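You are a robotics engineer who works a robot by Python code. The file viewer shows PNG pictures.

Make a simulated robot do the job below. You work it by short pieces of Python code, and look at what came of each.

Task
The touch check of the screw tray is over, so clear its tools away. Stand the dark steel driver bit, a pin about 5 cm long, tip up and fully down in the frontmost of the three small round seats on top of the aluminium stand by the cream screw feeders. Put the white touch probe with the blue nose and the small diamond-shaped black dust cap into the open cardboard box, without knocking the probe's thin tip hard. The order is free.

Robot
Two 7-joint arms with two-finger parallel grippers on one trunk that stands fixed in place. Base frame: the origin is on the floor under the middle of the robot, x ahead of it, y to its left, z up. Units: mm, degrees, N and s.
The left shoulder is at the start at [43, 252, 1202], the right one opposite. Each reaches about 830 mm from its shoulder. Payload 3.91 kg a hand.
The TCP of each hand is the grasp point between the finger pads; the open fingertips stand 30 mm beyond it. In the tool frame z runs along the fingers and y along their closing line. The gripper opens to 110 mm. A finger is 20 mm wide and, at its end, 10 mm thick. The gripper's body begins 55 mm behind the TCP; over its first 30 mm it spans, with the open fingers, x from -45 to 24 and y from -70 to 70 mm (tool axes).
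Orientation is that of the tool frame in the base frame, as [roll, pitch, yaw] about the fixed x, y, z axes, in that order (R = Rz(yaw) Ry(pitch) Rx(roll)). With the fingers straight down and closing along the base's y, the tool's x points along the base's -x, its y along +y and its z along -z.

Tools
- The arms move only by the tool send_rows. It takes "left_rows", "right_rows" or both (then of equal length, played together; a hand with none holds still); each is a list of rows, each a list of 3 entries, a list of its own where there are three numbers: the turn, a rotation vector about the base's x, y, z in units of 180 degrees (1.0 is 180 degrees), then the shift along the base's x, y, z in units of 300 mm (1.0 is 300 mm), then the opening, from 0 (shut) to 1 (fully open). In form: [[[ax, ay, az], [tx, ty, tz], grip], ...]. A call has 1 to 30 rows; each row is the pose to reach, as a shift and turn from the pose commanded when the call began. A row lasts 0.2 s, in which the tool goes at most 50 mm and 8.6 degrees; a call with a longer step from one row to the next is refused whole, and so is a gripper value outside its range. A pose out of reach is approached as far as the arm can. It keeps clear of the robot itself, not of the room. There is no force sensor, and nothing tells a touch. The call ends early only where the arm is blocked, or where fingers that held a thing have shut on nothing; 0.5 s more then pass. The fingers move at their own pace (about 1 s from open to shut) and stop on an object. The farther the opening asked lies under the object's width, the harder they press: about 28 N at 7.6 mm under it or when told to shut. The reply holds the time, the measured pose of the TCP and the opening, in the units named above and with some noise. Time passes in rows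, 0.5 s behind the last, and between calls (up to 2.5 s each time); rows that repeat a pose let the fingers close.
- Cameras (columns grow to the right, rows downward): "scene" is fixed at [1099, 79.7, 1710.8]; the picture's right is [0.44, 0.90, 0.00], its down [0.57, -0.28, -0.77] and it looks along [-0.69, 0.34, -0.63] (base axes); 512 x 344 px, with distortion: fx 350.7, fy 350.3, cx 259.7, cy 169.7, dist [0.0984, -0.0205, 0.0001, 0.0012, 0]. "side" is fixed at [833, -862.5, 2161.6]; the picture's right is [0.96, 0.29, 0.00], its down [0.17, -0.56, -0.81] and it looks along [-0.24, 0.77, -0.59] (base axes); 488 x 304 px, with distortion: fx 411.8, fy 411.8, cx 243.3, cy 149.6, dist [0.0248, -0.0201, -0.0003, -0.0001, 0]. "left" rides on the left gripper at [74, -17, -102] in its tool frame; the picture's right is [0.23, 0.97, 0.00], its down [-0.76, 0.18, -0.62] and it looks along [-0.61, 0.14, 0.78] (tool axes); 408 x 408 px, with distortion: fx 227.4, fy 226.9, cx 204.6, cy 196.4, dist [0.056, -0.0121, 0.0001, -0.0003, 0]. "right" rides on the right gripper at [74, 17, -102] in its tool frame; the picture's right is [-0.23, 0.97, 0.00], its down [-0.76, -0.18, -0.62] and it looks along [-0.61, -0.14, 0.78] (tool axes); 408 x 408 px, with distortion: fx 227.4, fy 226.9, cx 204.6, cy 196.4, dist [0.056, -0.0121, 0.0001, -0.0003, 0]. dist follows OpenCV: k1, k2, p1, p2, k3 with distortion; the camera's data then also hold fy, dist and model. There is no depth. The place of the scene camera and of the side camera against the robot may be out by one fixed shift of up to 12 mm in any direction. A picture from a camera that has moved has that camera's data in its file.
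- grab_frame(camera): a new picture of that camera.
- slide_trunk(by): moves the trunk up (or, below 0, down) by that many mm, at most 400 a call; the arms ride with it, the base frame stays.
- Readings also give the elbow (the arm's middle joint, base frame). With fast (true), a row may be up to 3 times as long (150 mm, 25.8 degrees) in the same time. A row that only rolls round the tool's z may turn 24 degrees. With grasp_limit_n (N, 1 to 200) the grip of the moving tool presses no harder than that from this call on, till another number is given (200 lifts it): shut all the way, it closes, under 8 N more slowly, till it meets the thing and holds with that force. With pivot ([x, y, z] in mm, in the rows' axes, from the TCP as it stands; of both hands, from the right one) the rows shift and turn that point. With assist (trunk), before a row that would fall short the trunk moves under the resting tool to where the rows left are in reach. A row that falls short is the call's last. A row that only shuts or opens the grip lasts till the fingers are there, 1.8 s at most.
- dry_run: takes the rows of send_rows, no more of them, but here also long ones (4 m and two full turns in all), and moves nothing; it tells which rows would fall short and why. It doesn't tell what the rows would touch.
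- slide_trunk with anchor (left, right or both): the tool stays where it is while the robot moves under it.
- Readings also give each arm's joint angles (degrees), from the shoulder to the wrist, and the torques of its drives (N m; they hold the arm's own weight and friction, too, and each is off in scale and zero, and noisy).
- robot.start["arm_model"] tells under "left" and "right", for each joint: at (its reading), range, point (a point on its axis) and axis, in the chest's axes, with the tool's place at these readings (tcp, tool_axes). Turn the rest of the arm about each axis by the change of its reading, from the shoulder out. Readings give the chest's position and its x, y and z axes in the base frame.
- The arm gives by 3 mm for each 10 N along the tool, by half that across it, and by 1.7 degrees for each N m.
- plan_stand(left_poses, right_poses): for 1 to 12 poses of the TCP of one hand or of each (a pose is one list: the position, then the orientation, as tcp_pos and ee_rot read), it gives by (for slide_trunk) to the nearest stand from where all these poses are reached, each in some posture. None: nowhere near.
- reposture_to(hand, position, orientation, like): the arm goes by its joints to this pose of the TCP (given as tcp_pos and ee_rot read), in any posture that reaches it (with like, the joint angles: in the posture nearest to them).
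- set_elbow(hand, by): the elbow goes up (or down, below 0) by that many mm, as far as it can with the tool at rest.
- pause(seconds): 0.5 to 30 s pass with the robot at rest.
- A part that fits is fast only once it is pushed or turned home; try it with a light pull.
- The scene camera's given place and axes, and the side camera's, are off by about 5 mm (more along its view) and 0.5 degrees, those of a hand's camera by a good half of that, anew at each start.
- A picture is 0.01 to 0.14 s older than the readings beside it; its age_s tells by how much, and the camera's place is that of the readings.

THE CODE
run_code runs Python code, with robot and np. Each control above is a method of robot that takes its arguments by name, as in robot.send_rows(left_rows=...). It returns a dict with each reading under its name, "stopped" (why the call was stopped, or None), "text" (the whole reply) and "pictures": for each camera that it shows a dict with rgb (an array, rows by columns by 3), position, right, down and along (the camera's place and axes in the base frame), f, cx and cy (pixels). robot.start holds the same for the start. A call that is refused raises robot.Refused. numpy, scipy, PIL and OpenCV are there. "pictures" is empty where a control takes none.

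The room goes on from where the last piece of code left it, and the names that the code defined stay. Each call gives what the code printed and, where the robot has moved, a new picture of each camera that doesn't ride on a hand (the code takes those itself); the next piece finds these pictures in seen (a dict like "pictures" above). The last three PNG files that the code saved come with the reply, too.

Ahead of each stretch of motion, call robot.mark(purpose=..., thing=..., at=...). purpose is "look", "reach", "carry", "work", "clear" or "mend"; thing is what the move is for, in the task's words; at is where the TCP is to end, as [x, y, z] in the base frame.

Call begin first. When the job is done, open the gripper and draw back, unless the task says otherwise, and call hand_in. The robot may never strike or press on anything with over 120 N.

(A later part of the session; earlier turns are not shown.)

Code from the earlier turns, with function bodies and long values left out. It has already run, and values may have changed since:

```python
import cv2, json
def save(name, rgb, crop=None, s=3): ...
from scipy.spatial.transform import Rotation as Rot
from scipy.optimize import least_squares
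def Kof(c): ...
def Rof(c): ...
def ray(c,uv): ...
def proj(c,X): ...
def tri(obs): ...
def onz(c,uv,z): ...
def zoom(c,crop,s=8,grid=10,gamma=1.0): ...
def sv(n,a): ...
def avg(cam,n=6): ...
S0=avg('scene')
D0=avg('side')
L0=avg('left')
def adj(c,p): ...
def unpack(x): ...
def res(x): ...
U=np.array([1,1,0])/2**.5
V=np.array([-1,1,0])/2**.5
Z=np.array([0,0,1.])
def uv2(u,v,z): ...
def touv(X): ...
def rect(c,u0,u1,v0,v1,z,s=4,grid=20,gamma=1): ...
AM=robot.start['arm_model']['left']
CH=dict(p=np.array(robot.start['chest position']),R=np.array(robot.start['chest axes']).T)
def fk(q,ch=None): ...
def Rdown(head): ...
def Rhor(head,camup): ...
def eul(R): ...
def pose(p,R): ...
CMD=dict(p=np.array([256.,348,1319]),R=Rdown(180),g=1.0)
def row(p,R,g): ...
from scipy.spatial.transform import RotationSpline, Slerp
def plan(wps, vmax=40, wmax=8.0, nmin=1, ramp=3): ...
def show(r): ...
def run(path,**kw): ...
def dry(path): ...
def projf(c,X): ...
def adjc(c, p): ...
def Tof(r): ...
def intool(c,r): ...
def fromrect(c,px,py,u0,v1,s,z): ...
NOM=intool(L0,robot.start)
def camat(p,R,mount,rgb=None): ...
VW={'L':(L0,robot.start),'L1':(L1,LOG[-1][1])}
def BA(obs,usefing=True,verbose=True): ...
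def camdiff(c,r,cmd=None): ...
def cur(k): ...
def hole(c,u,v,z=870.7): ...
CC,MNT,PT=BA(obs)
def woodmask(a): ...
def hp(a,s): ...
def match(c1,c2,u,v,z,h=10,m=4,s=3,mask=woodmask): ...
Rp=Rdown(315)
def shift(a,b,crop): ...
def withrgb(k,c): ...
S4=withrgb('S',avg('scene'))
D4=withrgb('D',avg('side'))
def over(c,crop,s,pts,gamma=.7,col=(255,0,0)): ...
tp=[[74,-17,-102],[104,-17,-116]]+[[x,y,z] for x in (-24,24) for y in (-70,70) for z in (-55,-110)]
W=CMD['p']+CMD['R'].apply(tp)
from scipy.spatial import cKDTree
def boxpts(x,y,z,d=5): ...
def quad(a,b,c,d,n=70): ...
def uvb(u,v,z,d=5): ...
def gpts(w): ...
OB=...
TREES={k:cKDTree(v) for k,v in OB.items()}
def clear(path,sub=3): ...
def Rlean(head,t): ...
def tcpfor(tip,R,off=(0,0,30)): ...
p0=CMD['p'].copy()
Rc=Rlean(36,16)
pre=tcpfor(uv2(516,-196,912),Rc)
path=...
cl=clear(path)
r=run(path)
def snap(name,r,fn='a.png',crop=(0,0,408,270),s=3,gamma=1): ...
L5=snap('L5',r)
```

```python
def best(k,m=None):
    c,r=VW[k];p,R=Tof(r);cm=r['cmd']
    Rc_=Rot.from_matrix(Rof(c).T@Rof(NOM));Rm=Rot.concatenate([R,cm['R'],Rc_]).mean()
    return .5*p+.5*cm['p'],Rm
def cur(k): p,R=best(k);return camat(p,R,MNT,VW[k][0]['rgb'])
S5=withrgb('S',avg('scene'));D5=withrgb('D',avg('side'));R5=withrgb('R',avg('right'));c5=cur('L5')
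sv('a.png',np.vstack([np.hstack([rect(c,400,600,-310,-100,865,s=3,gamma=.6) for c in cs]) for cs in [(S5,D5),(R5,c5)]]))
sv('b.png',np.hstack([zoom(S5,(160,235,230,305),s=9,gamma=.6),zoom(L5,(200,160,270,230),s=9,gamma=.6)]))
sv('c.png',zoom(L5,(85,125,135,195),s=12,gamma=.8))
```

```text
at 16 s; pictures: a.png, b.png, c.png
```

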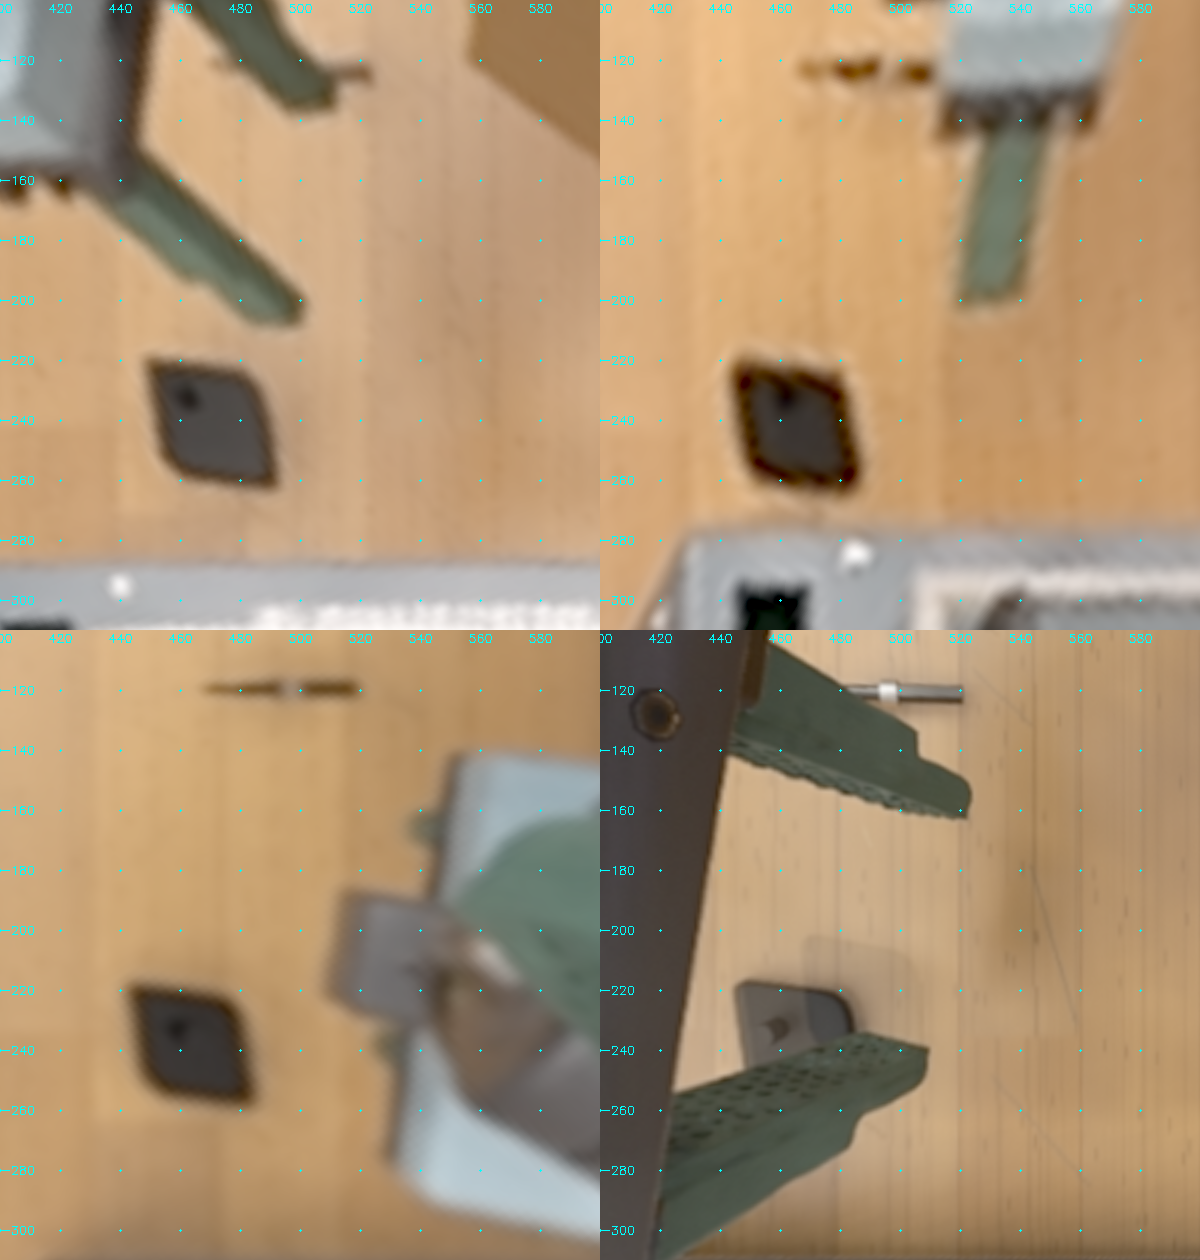

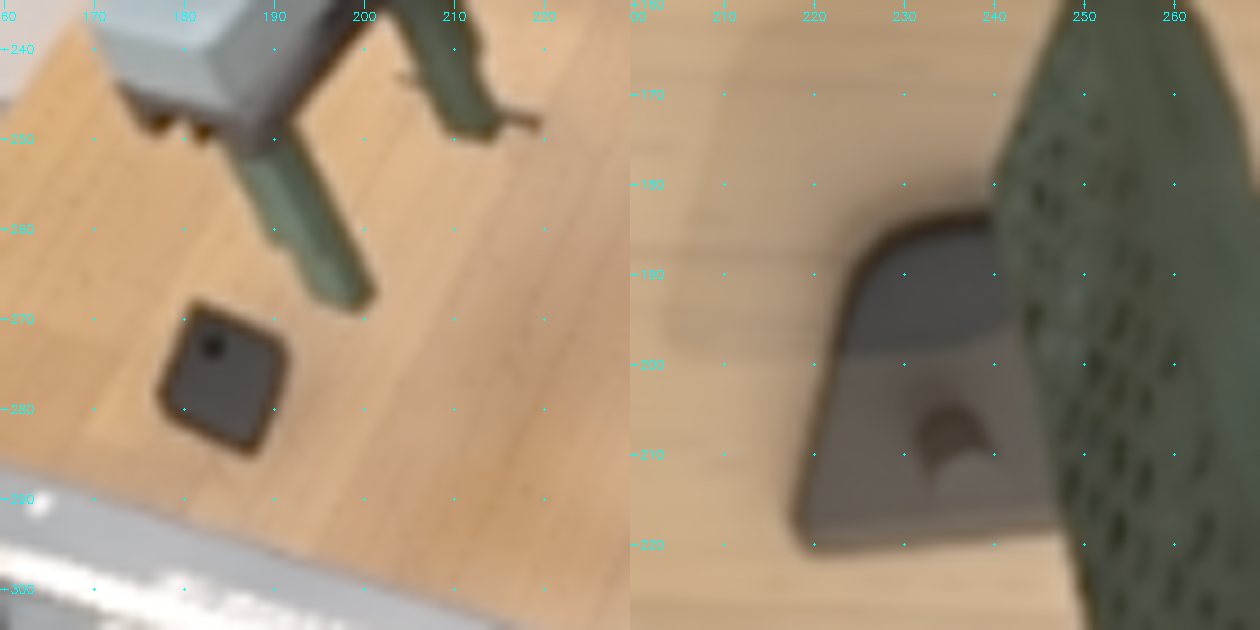

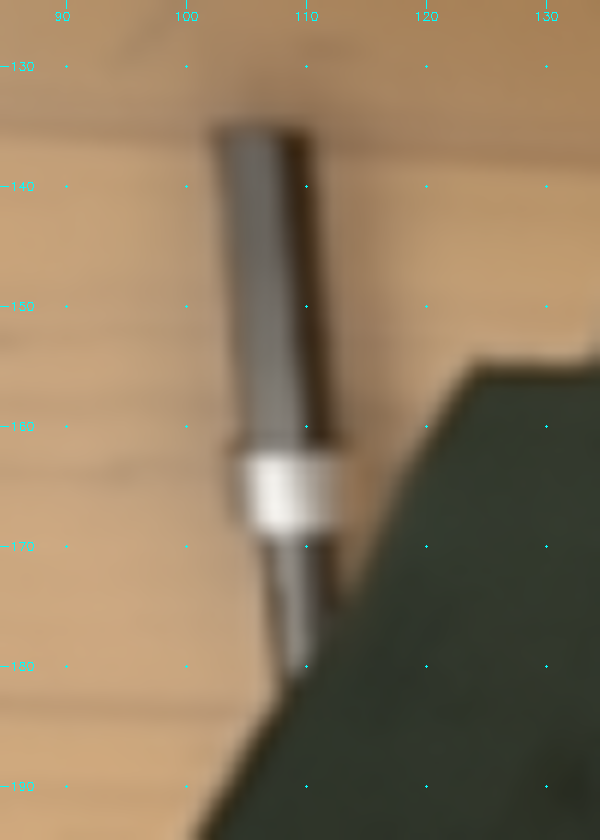

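```python
X,e=tri([(S5,(164,290.3)),(D5,(249,262.5)),(CC['R'],(245.7,159.7)),(c5,(365,237.2))]);print('screw',touv(X),e)
for uv in [(371,0),(305,240)]: print('base',touv(onz(c5,uv,857)))
for uv in [(408,75),(342,254)]: print('top',touv(onz(c5,uv,X[2])))
for u in range(440,650,20):
    for v in range(-100,-20,10):
        q=match(CC['L1'],c5,u,v,857,m=6)
        if q and q['ncc']>.7: print(u,v,round(q['ncc'],2),round(q['curv'],3),touv(tri([(CC['L1'],q['a']),(c5,q['b'])])[0]))
print('scratch',touv(tri([(CC['L1'],(67.5,47.5)),(c5,(43,37.3))])[0]))
sv('a.png',np.vstack([np.hstack([rect(c,430,505,-275,-205,z,s=6,gamma=.6,grid=10) for c in (S5,R5,c5)]) for z in (858,862)]))
sv('b.png',np.hstack([rect(c,540,660,-90,30,857,s=5,gamma=.8,grid=10) for c in (CC['L1'],c5)]))
```

```text
screw [ 465.34 -321.09  917.45] [array([0.1, 0.3]), array([-0.5, -0.5]), array([-0.6, -0.1]), array([ 1.8, -2.4])]
base [ 621.03 -312.15  857.  ]
base [ 419.69 -314.36  857.  ]
top [ 569.53 -307.24  917.45]
top [ 447.56 -307.51  917.45]
scratch [629.02   2.72 760.97]
at 16 s; pictures: a.png, b.png
```

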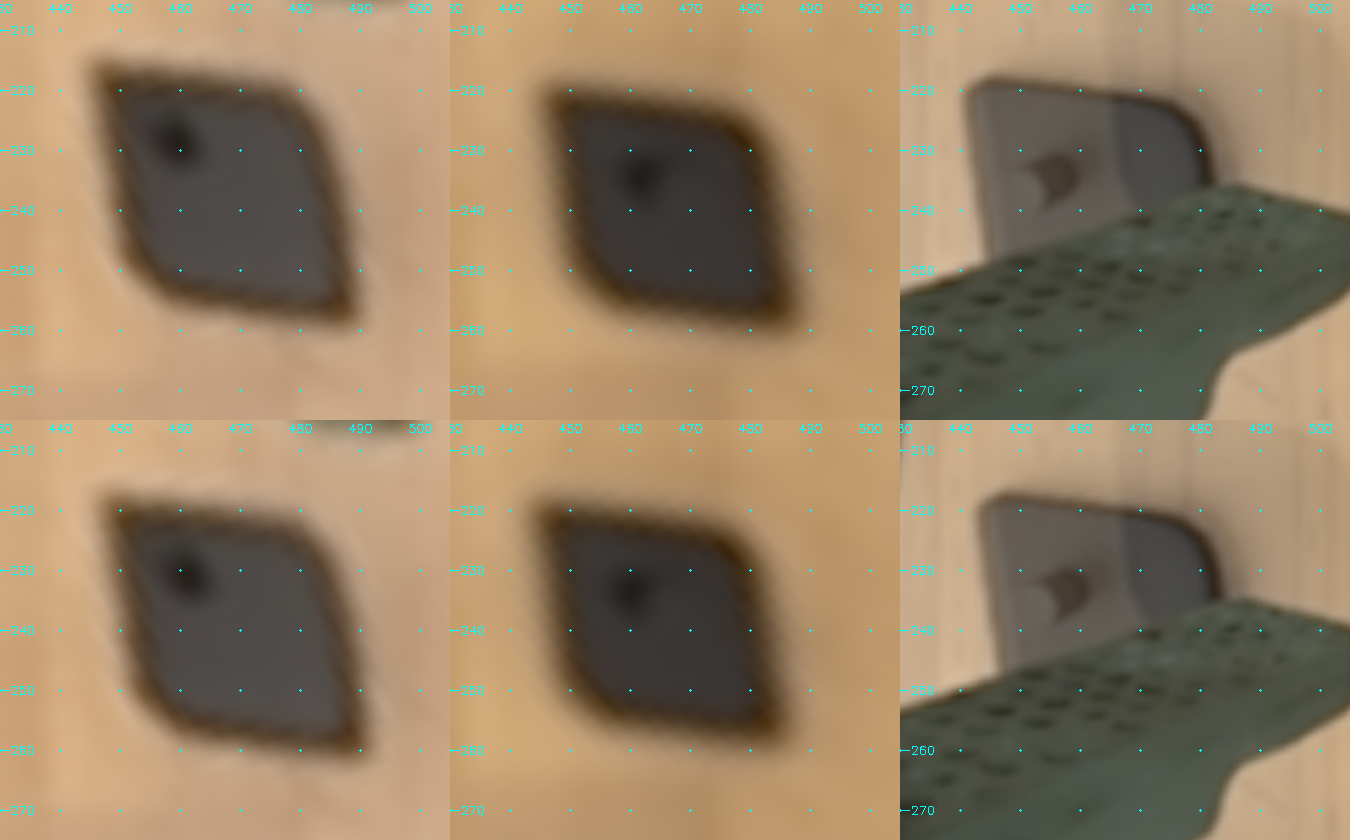

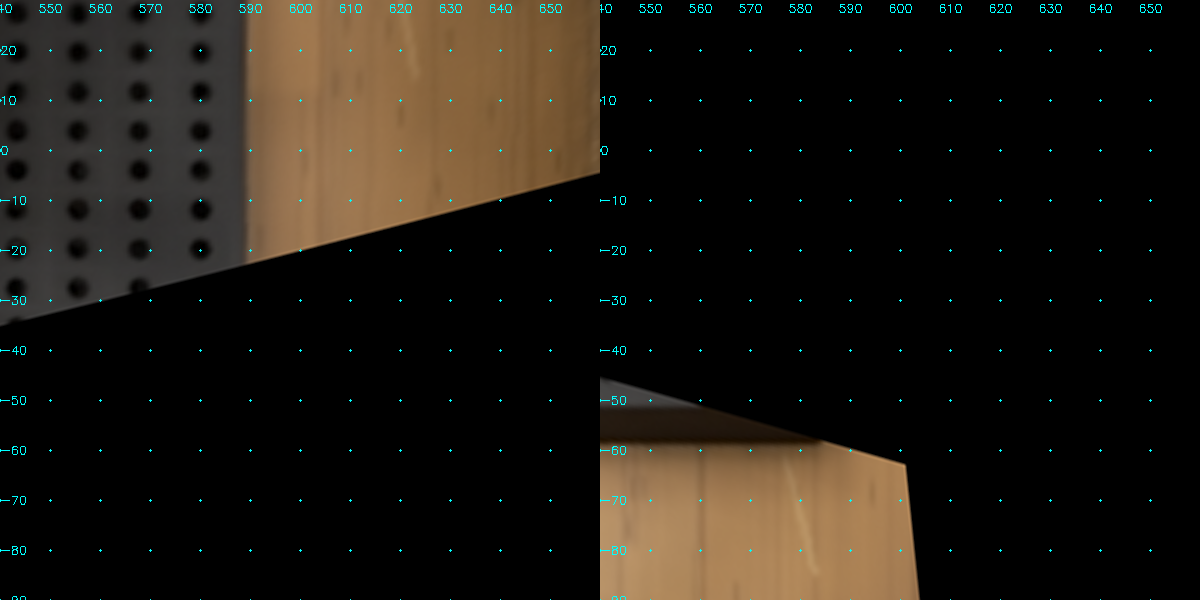

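```python
OB['fixture']=uvb((420,670),(-540,-310),(860,920),5);TREES['fixture']=cKDTree(OB['fixture'])
Rc=Rlean(38,10)
path=plan([(tcpfor(uv2(478,-230,897),Rc),Rlean(37.5,11),.52),(tcpfor(uv2(469,-238.3,875),Rc),Rc,.52)],vmax=22,ramp=2)
pc=tcpfor(uv2(469,-238.3,859),Rc)
print(len(path),dry(path+[(pc,Rc,.5)]),clear(path+[(pc,Rc,.5)]))
robot.mark(purpose='reach',thing='black dust cap',at=list(map(float,pc)))
r=run(path);L6=snap('L6',r);c6=cur('L6')
def tablematch(c1,c2,ur,vr,z=857,st=15,m=4):
    out=[]
    for u in range(*ur,st):
        for v in range(*vr,st):
            q=match(c1,c2,u,v,z,m=m)
            if q and q['ncc']>.8 and q['curv']>.012: q['X']=tri([(c1,q['a']),(c2,q['b'])])[0];q['uv']=(u,v);out.append(q)
    return out
M56=tablematch(c5,c6,(420,620),(-300,-70))
for q in M56: print(q['uv'],round(q['ncc'],2),touv(q['X']),round(q['du'],2),round(q['dv'],2))
```

```text
5 left hand would fall short: row 4, 5, 6 (row 4: joint 1, 2 at its end (1 is at the shoulder); short by 15.0 mm and 1.0 degrees; another posture of the arm reaches the last pose; with assist the robot looks for a place from which the rows are in reach) {'fixture': (19.9, 'body', 5), 'A': (58.5, 'cam', 5)}
stopped: None | t 17.5 pos [497.1, 173.0, 926.3] uv [ 473.83 -229.17  926.3 ] rot [179.9, -11.2, 37.6] w 56.5 
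 q [-66.2, 146.7, 68.7, 103.1, -101.7, 74.3, 110.1] tq [17.95, 0.0, 7.88, -0.04, -0.27, 0.03, 0.01] elbow [336.4, 410.4, 1212.7] chest [24.6, -0.3, 1209.7] 
 cmd [496.03 159.92 904.54]
[array([-1.14, -1.72, -0.6 ]), array([-0.1 , -0.01, -0.09]), 'vs cmd', array([-1.73,  9.82, 22.26]), array([ 0.56, -1.02, -0.51])]
at 17 s; pictures: scene, side, a.png
```

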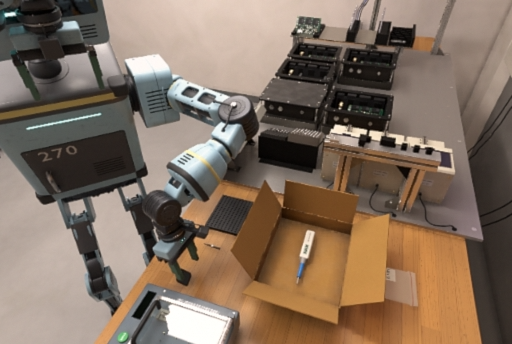

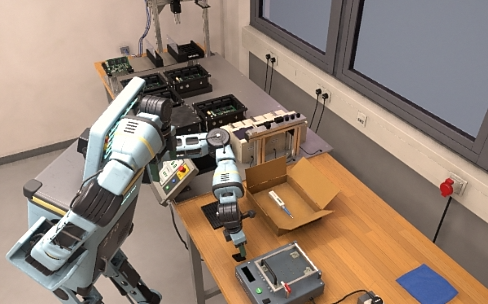

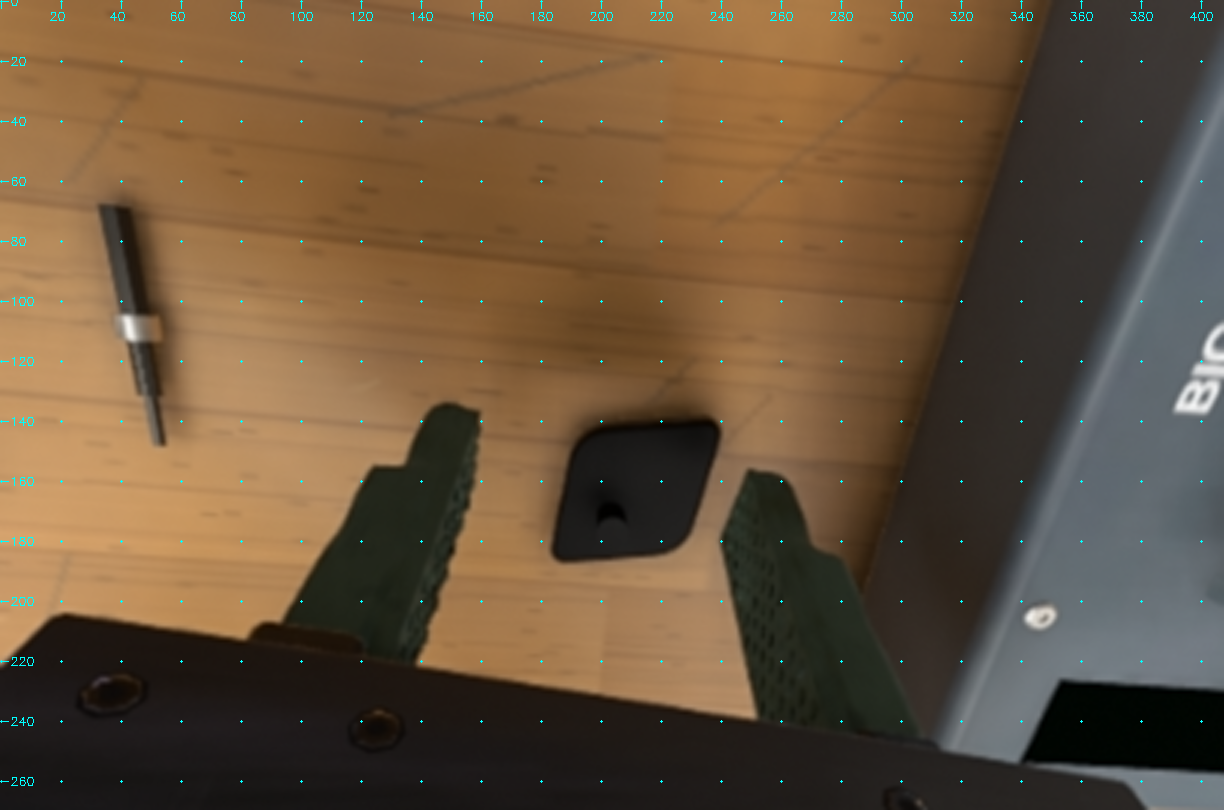

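```python
print(r['text'])
lo,hi=np.array(AM['range']).T
def ik(p,R,q0,ch=None,w=.05,mid=0.0):
    def f(q):
        a,B,_=fk(q,ch)
        lim=np.r_[np.clip(lo+12-q,0,None),np.clip(q-hi+12,0,None)]
        return np.r_[(a-p)*3,np.degrees((Rot.from_matrix(B)*R.inv()).as_rotvec())*9,(q-q0)*w,lim*mid]
    s=least_squares(f,np.clip(q0,lo+.01,hi-.01),bounds=(lo,hi));a,B,pts=fk(s.x,ch)
    return s.x,np.linalg.norm(a-p),pts
q=np.array(r['left_joint angles'])
def Rseat(head,t): return Rhor(head,0)*Rot.from_euler('y',t,degrees=True)
print(Rseat(90,10).apply([0,0,1]))
for dz in [0,-40,-60,-100]:
    ch=dict(p=CH['p']+[0,0,dz],R=CH['R']);print('dz',dz);qq=q
    for nm,p,R in [('cap',pc,Rc),('box',tcpfor(uv2(815,-50,863),Rc),Rc),('bit',tcpfor(uv2(488,-120,859),Rlean(45,10)),Rlean(45,10))]:
        qq,e,pts=ik(p,R,qq,ch,.01,.2);print(nm,qq,round(e,1),touv(pts[3]))
    for head in [70,80,90]:
        R=Rseat(head,10);q0=qq.copy();q0[6]-=180
        q2,e,pts=ik(tcpfor(uv2(973,222,1135),R),R,q0,ch,.01,.2);print('seat',head,q2,round(e,1),touv(pts[3]))
```

```text
time: 17.5
left_tcp_pos: [497.1, 173.0, 926.3]
left_ee_rot: [179.9, -11.2, 37.6]
left_width: 56.5
left_joint angles: [-66.2, 146.7, 68.7, 103.1, -101.7, 74.3, 110.1]
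left_joint torques: [17.95, 0.0, 7.88, -0.04, -0.27, 0.03, 0.01]
left_elbow: [336.4, 410.4, 1212.7]
left hand out of reach, approached as far as the arm can: row 4 (row 4: joint 1, 2 at its end (1 is at the shoulder); short by 15.0 mm and 1.0 degrees)
right_tcp_pos: [295.6, 45.5, 1381.3]
right_ee_rot: [179.9, 0.1, 180.0]
right_width: 109.9
right_joint angles: [157.5, 2.5, -79.6, 77.1, -43.2, 108.3, -92.7]
right_joint torques: [8.94, 6.22, 4.72, -3.51, 0.12, -0.19, -0.01]
right_elbow: [263.6, -238.5, 1453.4]
left joints allow a turn about the tool's z of: [280.0, -60.0]
trunk travel left (down, up): [-459.0, 56.0]
chest position: [24.6, -0.3, 1209.7]
chest axes: [[0.944, 0.0, -0.3299], [0.0, 1.0, 0.0], [0.3299, 0.0, 0.944]]
[ 0.    0.98 -0.17]
dz 0
cap [ -66.    147.     62.45  103.43 -102.54   64.48  112.11] 11.5 [ 528.68   52.34 1212.32]
box [-62.67 140.84  31.35  46.08 -49.07  51.36  31.6 ] 0.0 [ 538.71   97.58 1214.09]
bit [ -55.19  136.77   46.24  118.04 -105.59   60.74  122.41] 0.0 [ 537.77  118.47 1250.84]
seat 70 [ -31.33  117.17   17.6    66.23 -152.03   54.32  -68.09] 0.0 [ 515.14  253.86 1281.21]
seat 80 [ -39.8   124.02   20.44   57.67 -141.21   60.74  -68.58] 0.0 [ 527.78  210.18 1277.82]
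seat 90 [ -49.83  131.24   23.38   43.39 -129.2    65.09  -72.36] 0.0 [ 537.68  161.33 1257.58]
dz -40
cap [ -66.    147.     69.13  103.41 -100.27   73.24  110.63] 3.9 [ 528.19   51.12 1175.57]
box [-57.94 137.93  35.52  49.81 -56.02  55.93  34.56] 0.0 [ 539.29  113.97 1195.34]
bit [ -49.77  135.07   47.54  120.52 -100.49   63.92  119.93] 0.0 [ 534.63  131.79 1232.81]
seat 70 [ -27.34  114.88   22.77   66.46 -151.67   55.87  -77.31] 0.0 [ 509.26  266.91 1245.04]
seat 80 [ -34.32  124.19   19.59   57.92 -139.62   61.16  -73.79] 0.0 [ 522.11  215.36 1254.97]
seat 90 [ -44.68  131.47   22.11   43.73 -128.22   65.65  -76.67] 0.0 [ 533.53  164.76 1237.34]
dz -60
cap [-66.   147.    72.51 103.32 -99.23  77.43 109.94] 1.2 [ 527.97   50.66 1157.26]
box [-56.15 136.51  38.35  51.06 -59.51  58.74  35.74] 0.0 [ 539.11  121.88 1183.13]
bit [-46.   135.05  46.81 121.42 -97.33  64.43 118.79] 0.0 [ 531.05  135.78 1228.19]
seat 70 [ -23.54  116.63   19.     66.16 -148.74   55.11  -78.66] 0.0 [ 506.27  264.39 1238.28]
seat 80 [ -31.46  125.36   17.19   57.59 -137.32   60.58  -75.63] 0.0 [ 518.94  213.78 1246.06]
seat 90 [ -42.25  132.3    20.06   43.28 -126.28   65.3   -78.67] 0.0 [ 531.06  163.44 1227.48]
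dz -100
cap [-61.09 147.    73.1  103.93 -94.43  80.   109.05] 0.0 [ 526.2    52.32 1142.69]
box [-54.42 133.47  47.38  52.47 -67.9   65.87  37.75] 0.0 [ 538.84  137.47 1151.17]
bit [-41.48 133.36  49.38 122.51 -92.08  68.51 115.94] 0.0 [ 526.42  149.83 1204.54]
seat 70 [ -19.89  117.15   20.65   64.76 -145.92   55.4   -85.49] 0.0 [ 501.8   266.29 1209.01]
seat 80 [ -27.86  125.92   18.26   55.99 -135.58   60.84  -81.65] 0.0 [ 513.93  215.6  1218.85]
seat 90 [ -39.04  133.13   20.45   41.08 -125.02   65.42  -84.12] 0.0 [ 527.06  162.48 1201.45]
at 17 s; pictures: none, as the robot has not moved
```

```python
robot.mark(purpose='reach',thing='black dust cap',at=list(map(float,pc)))
p6,R6=Tof(r);r['cmd']=dict(p=p6,R=R6,g=.52)
r=robot.slide_trunk(by=-100,anchor='left');print(r['text'])
p,R=Tof(r);CMD.update(p=p,R=R)
CH=dict(p=np.array(r['chest position']),R=np.array(r['chest axes']).T)
L7=snap('L7',r);c6=cur('L6');c7=cur('L7')
for c in (c6,c7):
    M=tablematch(c5,c,(420,620),(-300,-70));print(len(M),np.median([q['X'][2] for q in M]),np.std([q['X'][2] for q in M]),np.mean([[q['du'],q['dv']] for q in M],0))
print(dry([(tcpfor(uv2(469,-238.3,875),Rc),Rc,.52),(pc-[0,0,3],Rc,.5)]))
```

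```text
time: 19.1
left_tcp_pos: [497.0, 173.1, 926.2]
left_ee_rot: [179.9, -11.2, 37.6]
left_width: 56.5
left_joint angles: [-53.9, 143.3, 74.3, 110.0, -97.1, 81.8, 111.3]
left_joint torques: [16.68, 1.19, 7.95, -0.97, -0.28, 0.04, 0.03]
left_elbow: [343.6, 428.7, 1172.9]
right_tcp_pos: [329.0, 46.6, 1289.1]
right_ee_rot: [179.9, -5.9, 179.9]
right_width: 109.9
right_joint angles: [159.0, 2.6, -79.2, 77.7, -43.1, 108.2, -92.1]
right_joint torques: [9.77, 6.77, 4.9, -3.0, 0.2, -0.21, -0.03]
right_elbow: [306.0, -238.6, 1364.7]
right hand out of reach, approached as far as the arm can: row 1 (row 1: the arm would meet the robot's body; short by 41.0 mm and 0.0 degrees)
trunk travel left (down, up): [-400.0, 115.0]
chest position: [45.8, -0.6, 1145.3]
chest axes: [[0.8927, 0.0, -0.4506], [0.0, 1.0, 0.0], [0.4506, 0.0, 0.8927]]
the right hand was carried 35.0 mm aside
[array([-1.24, -1.62, -0.7 ]), array([-0.12, -0.06, -0.11]), 'vs cmd', array([-1.24, -1.62, -0.7 ]), array([-0.12, -0.06, -0.11])]
5 854.96481648246 0.5732616114414061 [ 0.3  -0.92]
5 855.3591573028498 0.4563341652558775 [ 0.34 -0.88]
every row is in reach
at 19 s; pictures: scene, side, a.png
```

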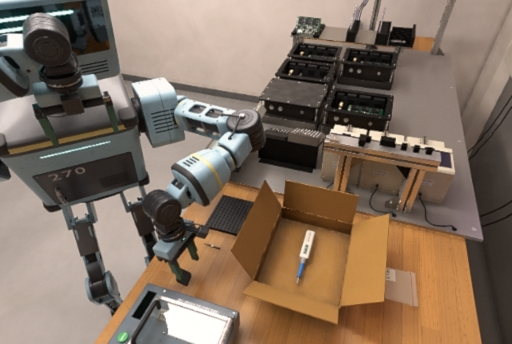

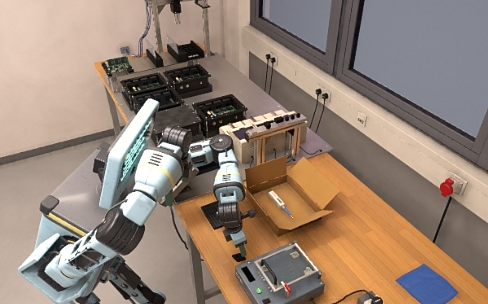

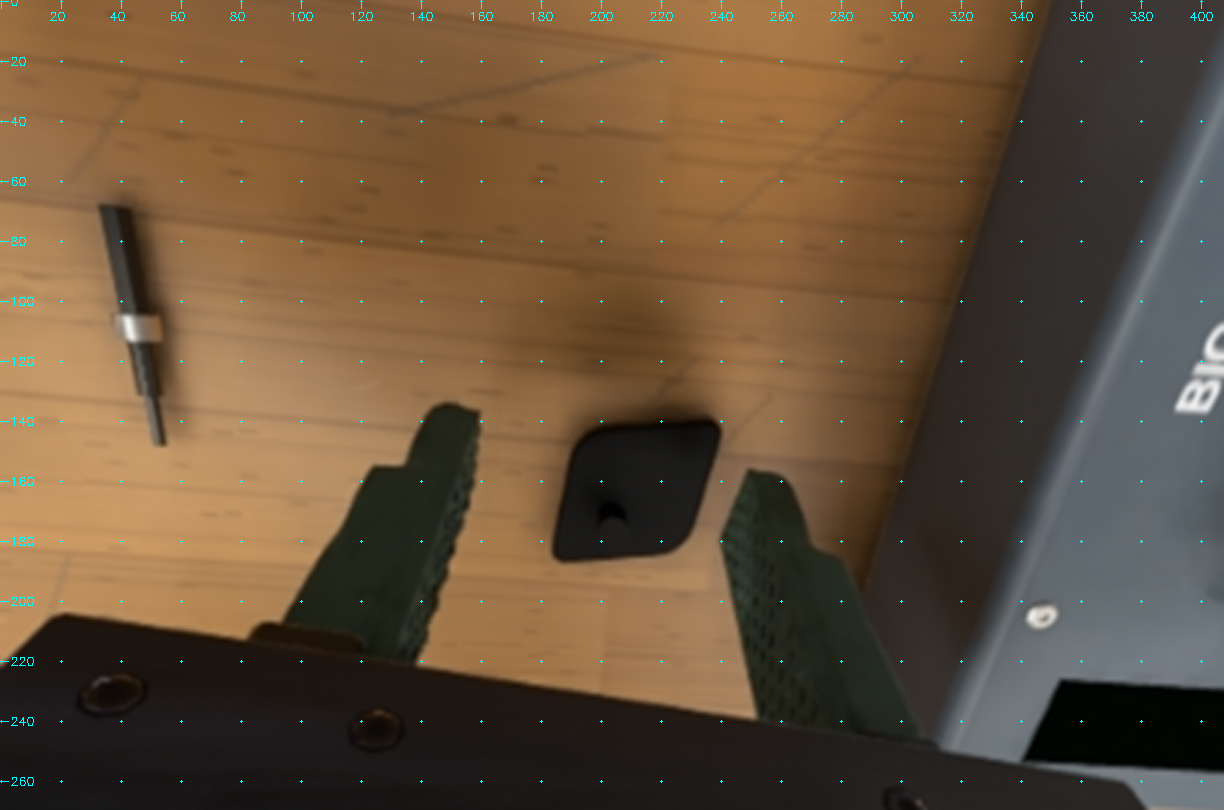

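```python
a=rect(c7,430,505,-275,-205,858,s=6,grid=0).mean(2);m=(a<60).astype(np.uint8)
n,lab,st,cen=cv2.connectedComponentsWithStats(m);i=lab[200,210];cu,cv_=430+cen[i][0]/6,-205-cen[i][1]/6;print(cu,cv_,st[i])
yy,xx=np.nonzero(lab==i);P=np.c_[xx,-yy]/6
print([(t,round(np.ptp(P@[-np.sin(np.radians(t)),np.cos(np.radians(t))]),1)) for t in range(-12,-2)])
assert abs(cu-466)<5 and abs(cv_+238)<4
path=plan([(tcpfor(uv2(cu+3,cv_-.3,878),Rc),Rc,.48),(tcpfor(uv2(cu+2.5,cv_-.3,864),Rc),Rc,.46)],vmax=14,ramp=2)
assert 'every' in dry(path)
r=run(path);L8=snap('L8',r,gamma=.7);c8=cur('L8')
for c in (c5,c7):
    M=tablematch(c,c8,(400,600),(-300,-70),855,10);print(len(M),np.median([q['X'][2] for q in M]),np.std([q['X'][2] for q in M]),np.mean([[q['du'],q['dv']] for q in M],0))
sv('b.png',np.hstack([rect(c,430,505,-275,-205,858,s=6,gamma=.5,grid=10) for c in (c5,c7,c8)]))
```

```text
464.92901485375654 -239.7468863496907 [   65    78   293   263 60299]
[(-12, 39.9), (-11, 39.7), (-10, 39.6), (-9, 39.5), (-8, 39.5), (-7, 39.9), (-6, 40.3), (-5, 40.9), (-4, 41.4), (-3, 42.0)]
stopped: None | t 20.3 pos [495.7, 158.0, 892.5] uv [ 462.24 -238.79  892.5 ] rot [180.0, -10.3, 38.0] w 51.6 
 q [-56.9, 146.5, 72.2, 107.8, -99.0, 78.7, 113.6] tq [17.17, 0.75, 8.12, -0.08, -0.26, 0.07, 0.06] elbow [355.8, 409.9, 1158.3] chest [45.9, -0.5, 1145.3] 
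 cmd [496.16 157.58 893.54]
[array([ 0.06, -1.89,  0.91]), array([-0.09,  0.05,  0.02]), 'vs cmd', array([-0.86, -1.83,  0.16]), array([ 0.09, -0.19,  0.02])]
1 856.6526560294167 0.0 [0.19 0.46]
6 866.865485685017 6.27836824979388 [-0.68  1.14]
at 20 s; pictures: scene, side, a.png, b.png
```

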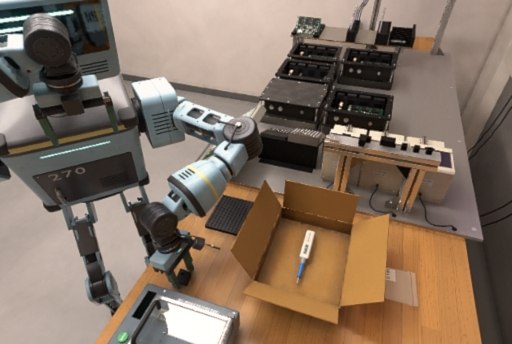

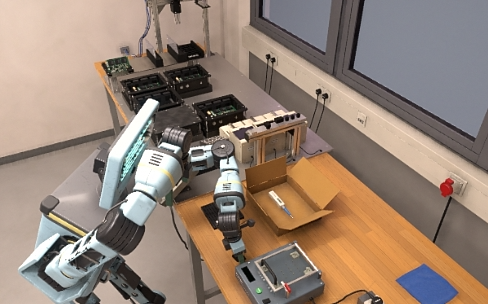

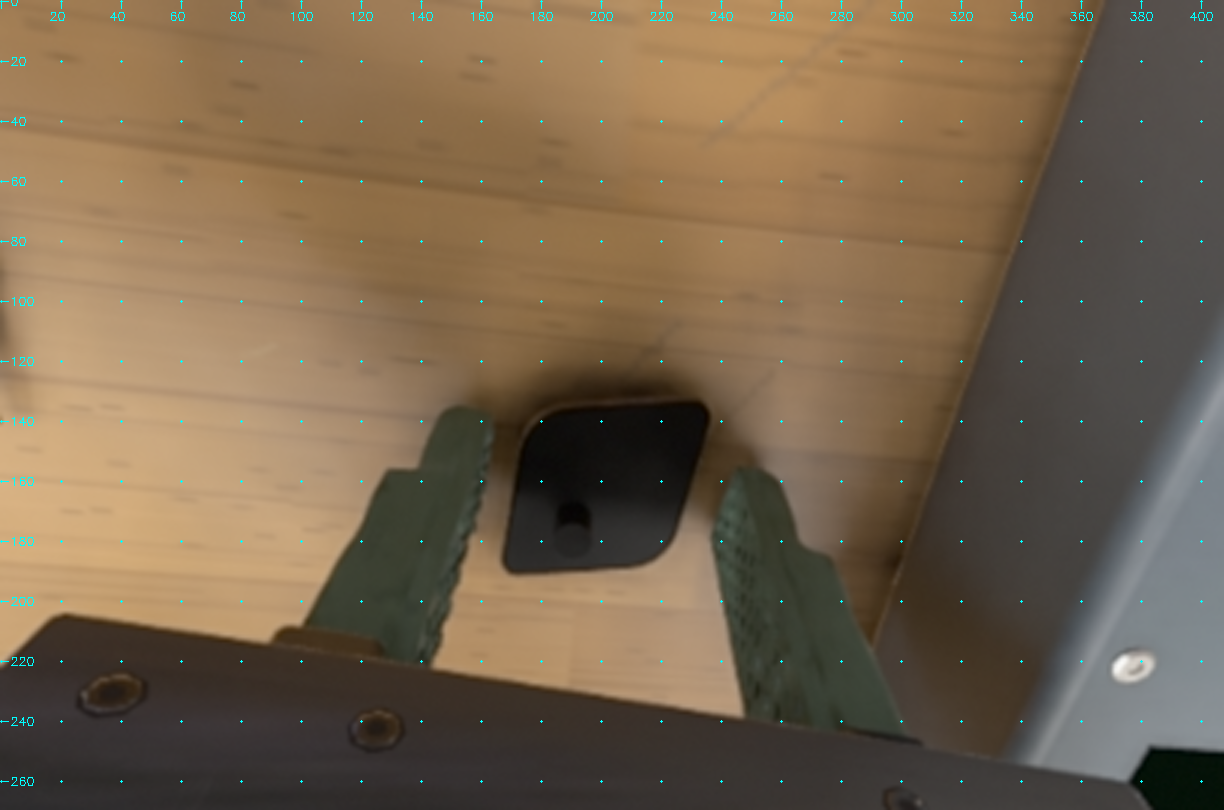

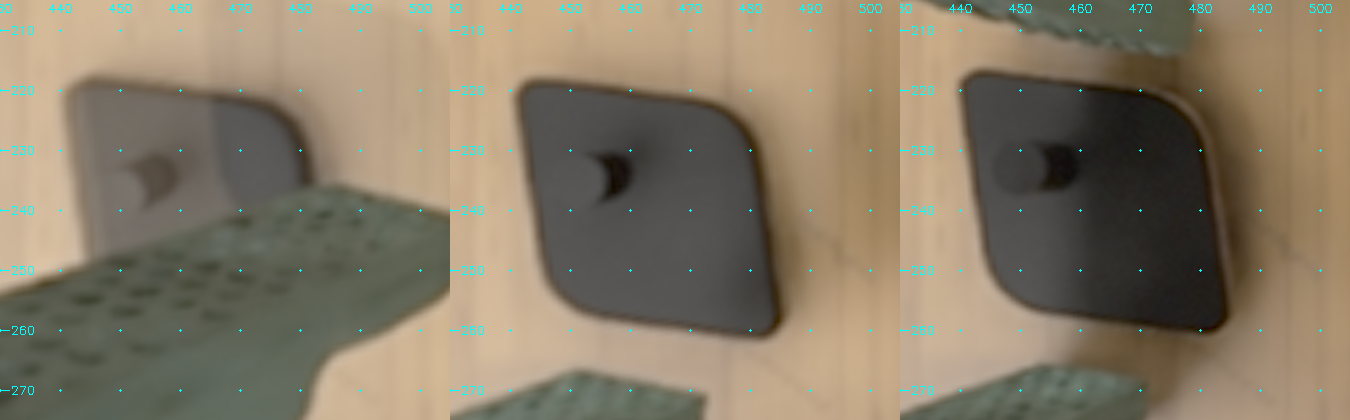

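```python
pc=CMD['p']+uv2(-.8,.8,-5.4)
r=run([(CMD['p']*.4+pc*.6,Rc,.46),(pc,Rc,.46),(pc,Rc,0)],grasp_limit_n=20)
L9=snap('L9',r,gamma=.7);c9=cur('L9')
Rb=Rlean(38,10)
path=plan([(uv2(470,-228,980),Rc,0),(uv2(590,-165,1085),Rc,0),(uv2(760,-80,1050),Rb,0),(tcpfor(uv2(822,-60,910),Rb),Rb,0)],vmax=42)
pb=tcpfor(uv2(822,-60,862.5),Rb)
print(len(path),dry(path+[(pb,Rb,0)]),clear(path+[(pb,Rb,0.5)]))
```

```text
stopped: None | t 22.4 pos [494.7, 157.4, 891.3] uv [ 461.1  -238.51  891.3 ] rot [-180.0, -10.2, 37.9] w 37.5 
 q [-57.9, 146.1, 73.2, 108.0, -99.6, 79.4, 113.5] tq [13.6, 1.39, 5.67, 0.04, 0.1, -0.39, 0.03] elbow [355.3, 411.8, 1154.8] chest [45.3, -0.5, 1145.4] 
 cmd [495.02 157.58 888.14]
[array([ 0.13, -0.46, -0.69]), array([-0.14,  0.11,  0.07]), 'vs cmd', array([-0.43, -0.93,  2.66]), array([-0.02, -0.05, -0.03])]
17 every row is in reach {'fixture': (23.4, 'body', 0), 'A': (46.9, 'fing', 8), 'C': (47.2, 'fing', 17), 'B': (51.6, 'body', 17)}
at 22 s; pictures: scene, side, a.png
```

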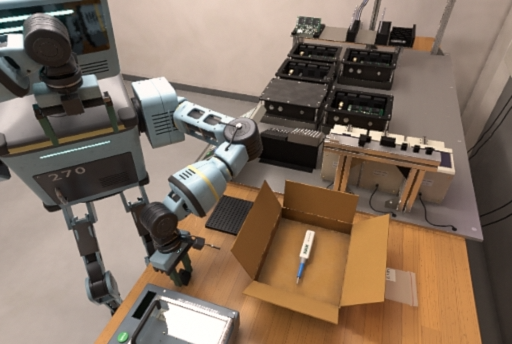

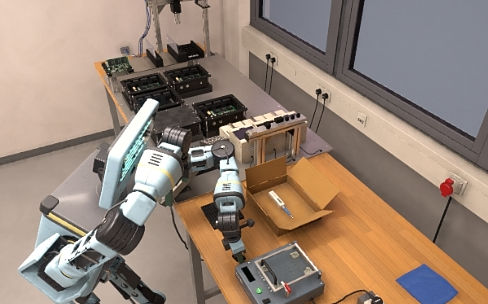

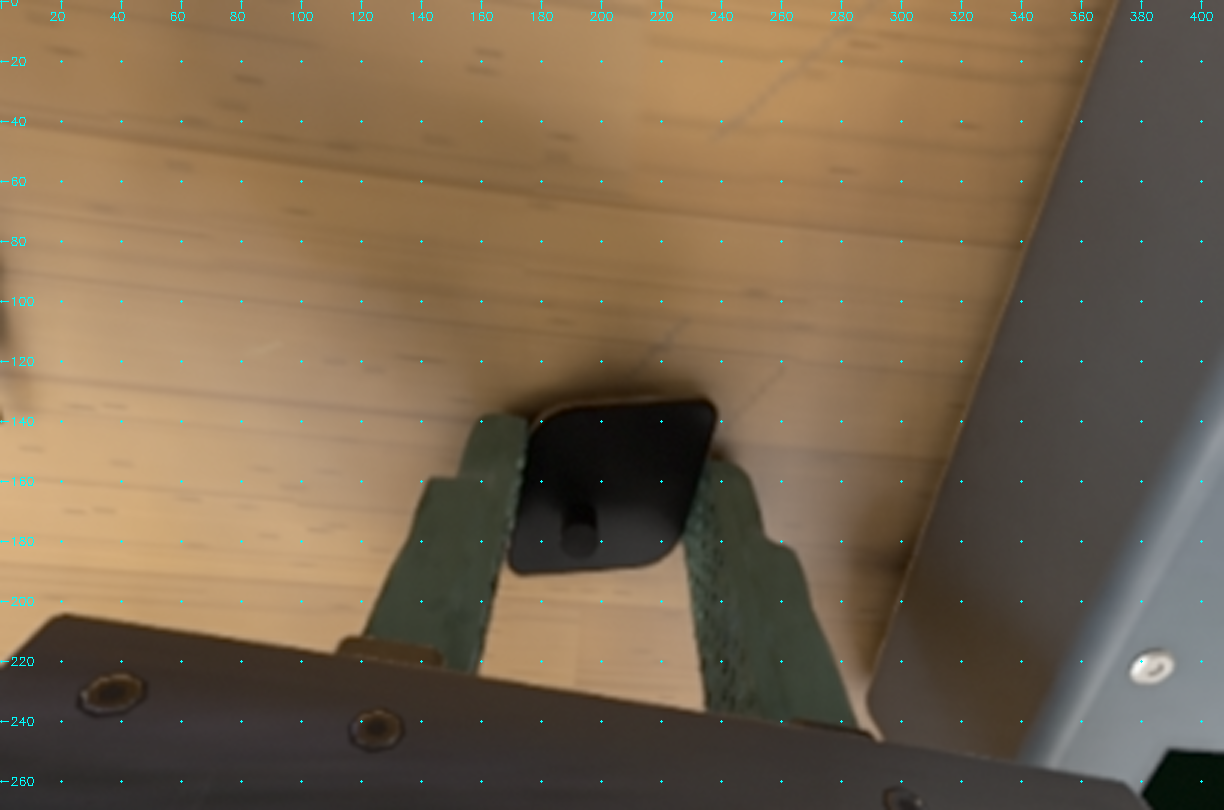

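```python
pb=tcpfor(uv2(824,-60,866),Rb);print(pb)
path=plan([(uv2(470,-228,980),Rc,0),(uv2(590,-165,1085),Rc,0),(uv2(760,-80,1050),Rb,0),(pb+[0,0,50],Rb,0),(pb+[0,0,4],Rb,0)],vmax=42)+[(pb,Rb,0)]
assert 'every' in dry(path)
robot.mark(purpose='carry',thing='black dust cap',at=list(map(float,pb)))
r=run(path);L10=snap('L10',r,gamma=.7)
```

```text
[620.98 537.02 895.54]
stopped: None | t 26.6 pos [620.9, 536.6, 895.1] uv [818.48 -59.61 895.1 ] rot [180.0, -9.9, 37.9] w 37.5 
 q [-54.5, 129.9, 59.3, 54.6, -77.6, 66.5, 40.5] tq [18.37, 2.32, 6.51, -2.56, -0.17, -0.09, 0.01] elbow [297.9, 493.6, 1156.9] chest [45.9, -0.4, 1145.1] 
 cmd [620.98 537.02 895.54]
[array([-0.64,  1.48,  0.3 ]), array([-0.07, -0.06,  0.04]), 'vs cmd', array([-0.48,  1.12, -0.24]), array([-0.13,  0.02, -0.06])]
at 27 s; pictures: scene, side, a.png
```

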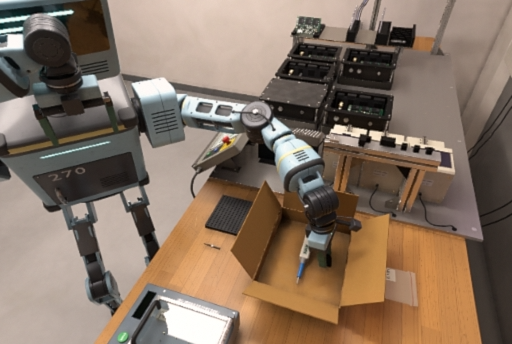

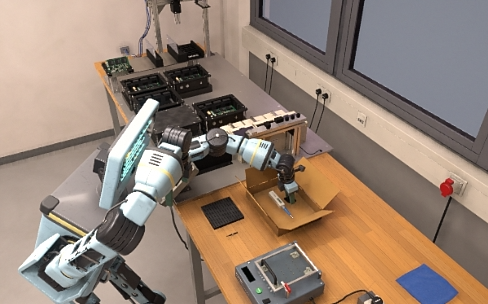

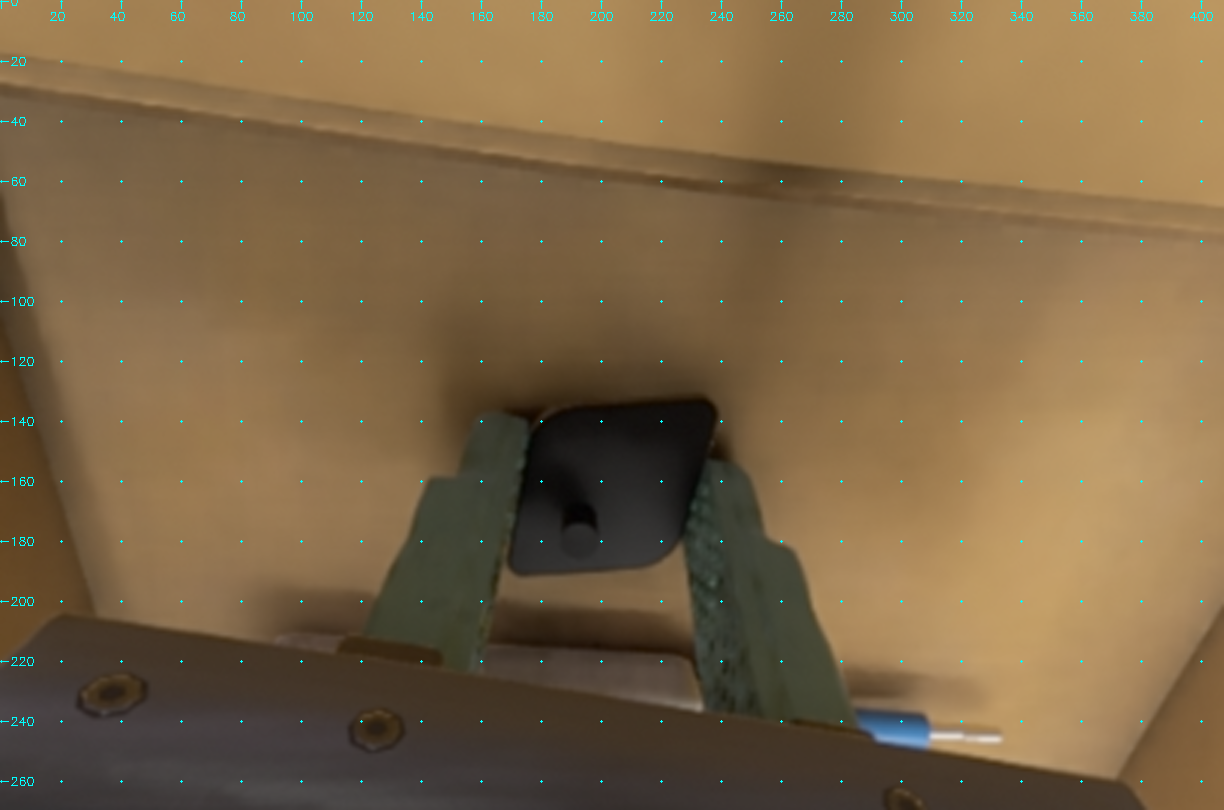

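```python
sv('a.png',np.vstack([rect(c,455,535,-135,-105,859,s=14,gamma=.7,grid=5) for c in (c5,c7)]))
for a,b in [((106.3,135.1),(37.5,68)),((108.3,165.5),(45.3,108.7))]:
    X,e=tri([(c5,a),(c7,b)]);print(touv(X),e)
sv('b.png',zoom(L7,(20,58,70,155),s=10,gamma=.7))
S10=withrgb('S',avg('scene'));R10=avg('right')
sv('c.png',np.hstack([rect(c,440,560,-160,-80,863,s=5) for c in (CC['S'],S10)]))
```

```text
[ 520.   -119.41  858.7 ] [array([ 0.1, -0.1]), array([-0.1,  0.2])]
[ 495.   -118.89  860.19] [array([ 0.3, -0.5]), array([-0.3,  0.6])]
at 27 s; pictures: a.png, b.png, c.png
```

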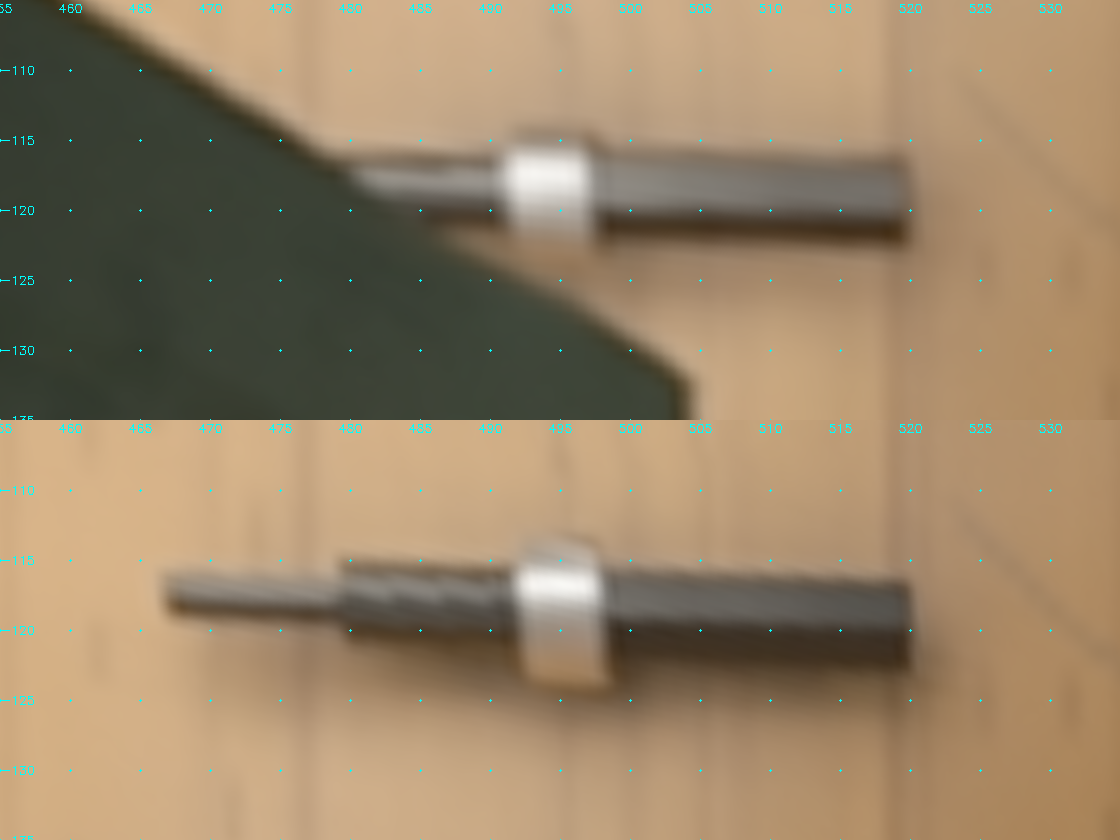

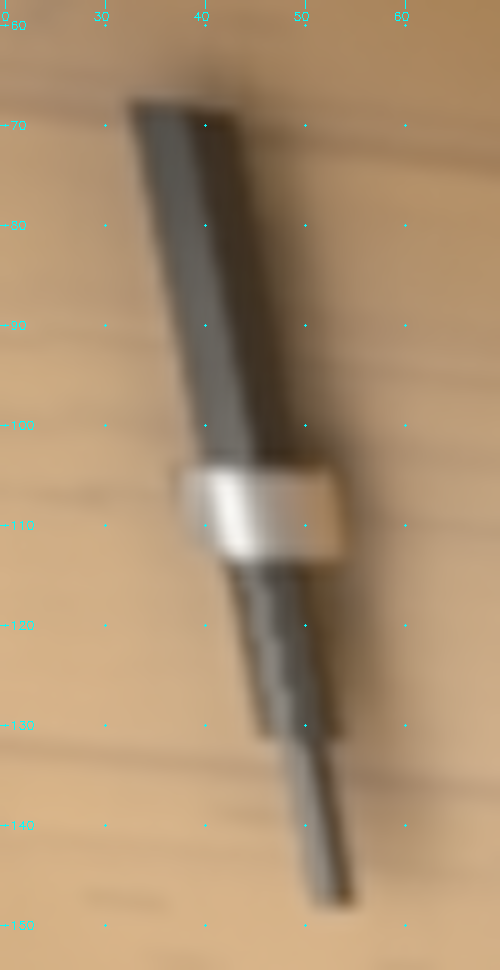

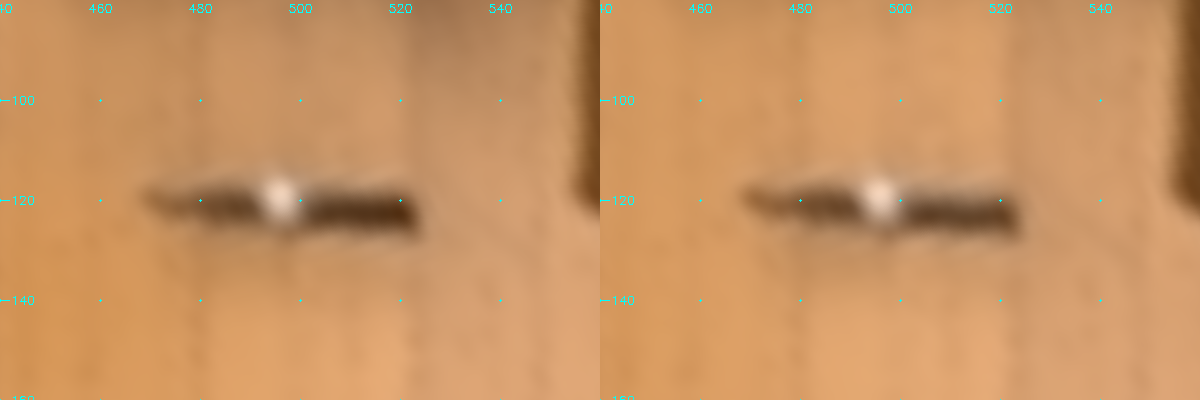

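```python
Rg=Rlean(45,8)
pre=tcpfor(uv2(479,-121,885),Rg)
g0=CMD['g'];CMD['g']=.48
path=plan([(pb+uv2(-6,0,60),Rb,.48),(uv2(740,-75,1050),Rlean(40,10),.4),(uv2(590,-105,1080),Rlean(43,9),.3),(uv2(470,-120,1010),Rg,.22),(pre,Rg,.22)],vmax=42)
cl=clear(path+[(tcpfor(uv2(482,-121,861),Rg),Rg,.2)]);d=dry(path+[(tcpfor(uv2(482,-121,859),Rg),Rg,.2)]);print(len(path),cl,d)
assert min(v[0] for v in cl.values())>20 and 'every' in d
robot.mark(purpose='clear',thing='black dust cap',at=list(map(float,pb)))
run([(pb,Rb,.48)])
robot.mark(purpose='reach',thing='dark steel driver bit',at=list(map(float,tcpfor(uv2(482,-121,861.5),Rg))))
r=run(path);L11=snap('L11',r,gamma=.8);c11=cur('L11')
sv('b.png',np.vstack([rect(c,455,535,-135,-105,864.7,s=14,gamma=.7,grid=5) for c in (c7,c11)]))
```

```text
16 {'C': (46.8, 'fing', 1), 'B': (52.9, 'body', 0), 'A': (41.2, 'cam', 16)} every row is in reach
stopped: None | t 27.2 pos [621.0, 536.6, 895.1] uv [818.55 -59.68 895.1 ] rot [179.9, -9.9, 37.9] w 52.4 
 q [-54.5, 129.9, 59.4, 54.5, -77.6, 66.5, 40.4] tq [18.31, 2.43, 6.22, -2.5, -0.18, -0.1, 0.04] elbow [297.9, 493.6, 1156.9] chest [45.9, -0.5, 1145.0] 
 cmd [620.98 537.02 895.54]
stopped: None | t 30.8 pos [421.0, 249.9, 913.7] uv [ 474.4  -120.99  913.7 ] rot [-179.9, -7.6, 45.2] w 23.7 
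 q [-38.7, 129.9, 54.3, 126.6, -94.2, 71.3, 118.7] tq [14.16, 2.42, 7.12, -0.55, -0.19, 0.07, -0.01] elbow [281.7, 491.3, 1216.1] chest [46.0, -0.5, 1145.2] 
 cmd [421.31 250.19 914.71]
[array([ 0.06, -0.43,  1.58]), array([-0.21, -0.1 ,  0.03]), 'vs cmd', array([ 0.23, -0.19,  0.19]), array([-0.43,  0.25,  0.24])]
at 31 s; pictures: scene, side, a.png, b.png
```

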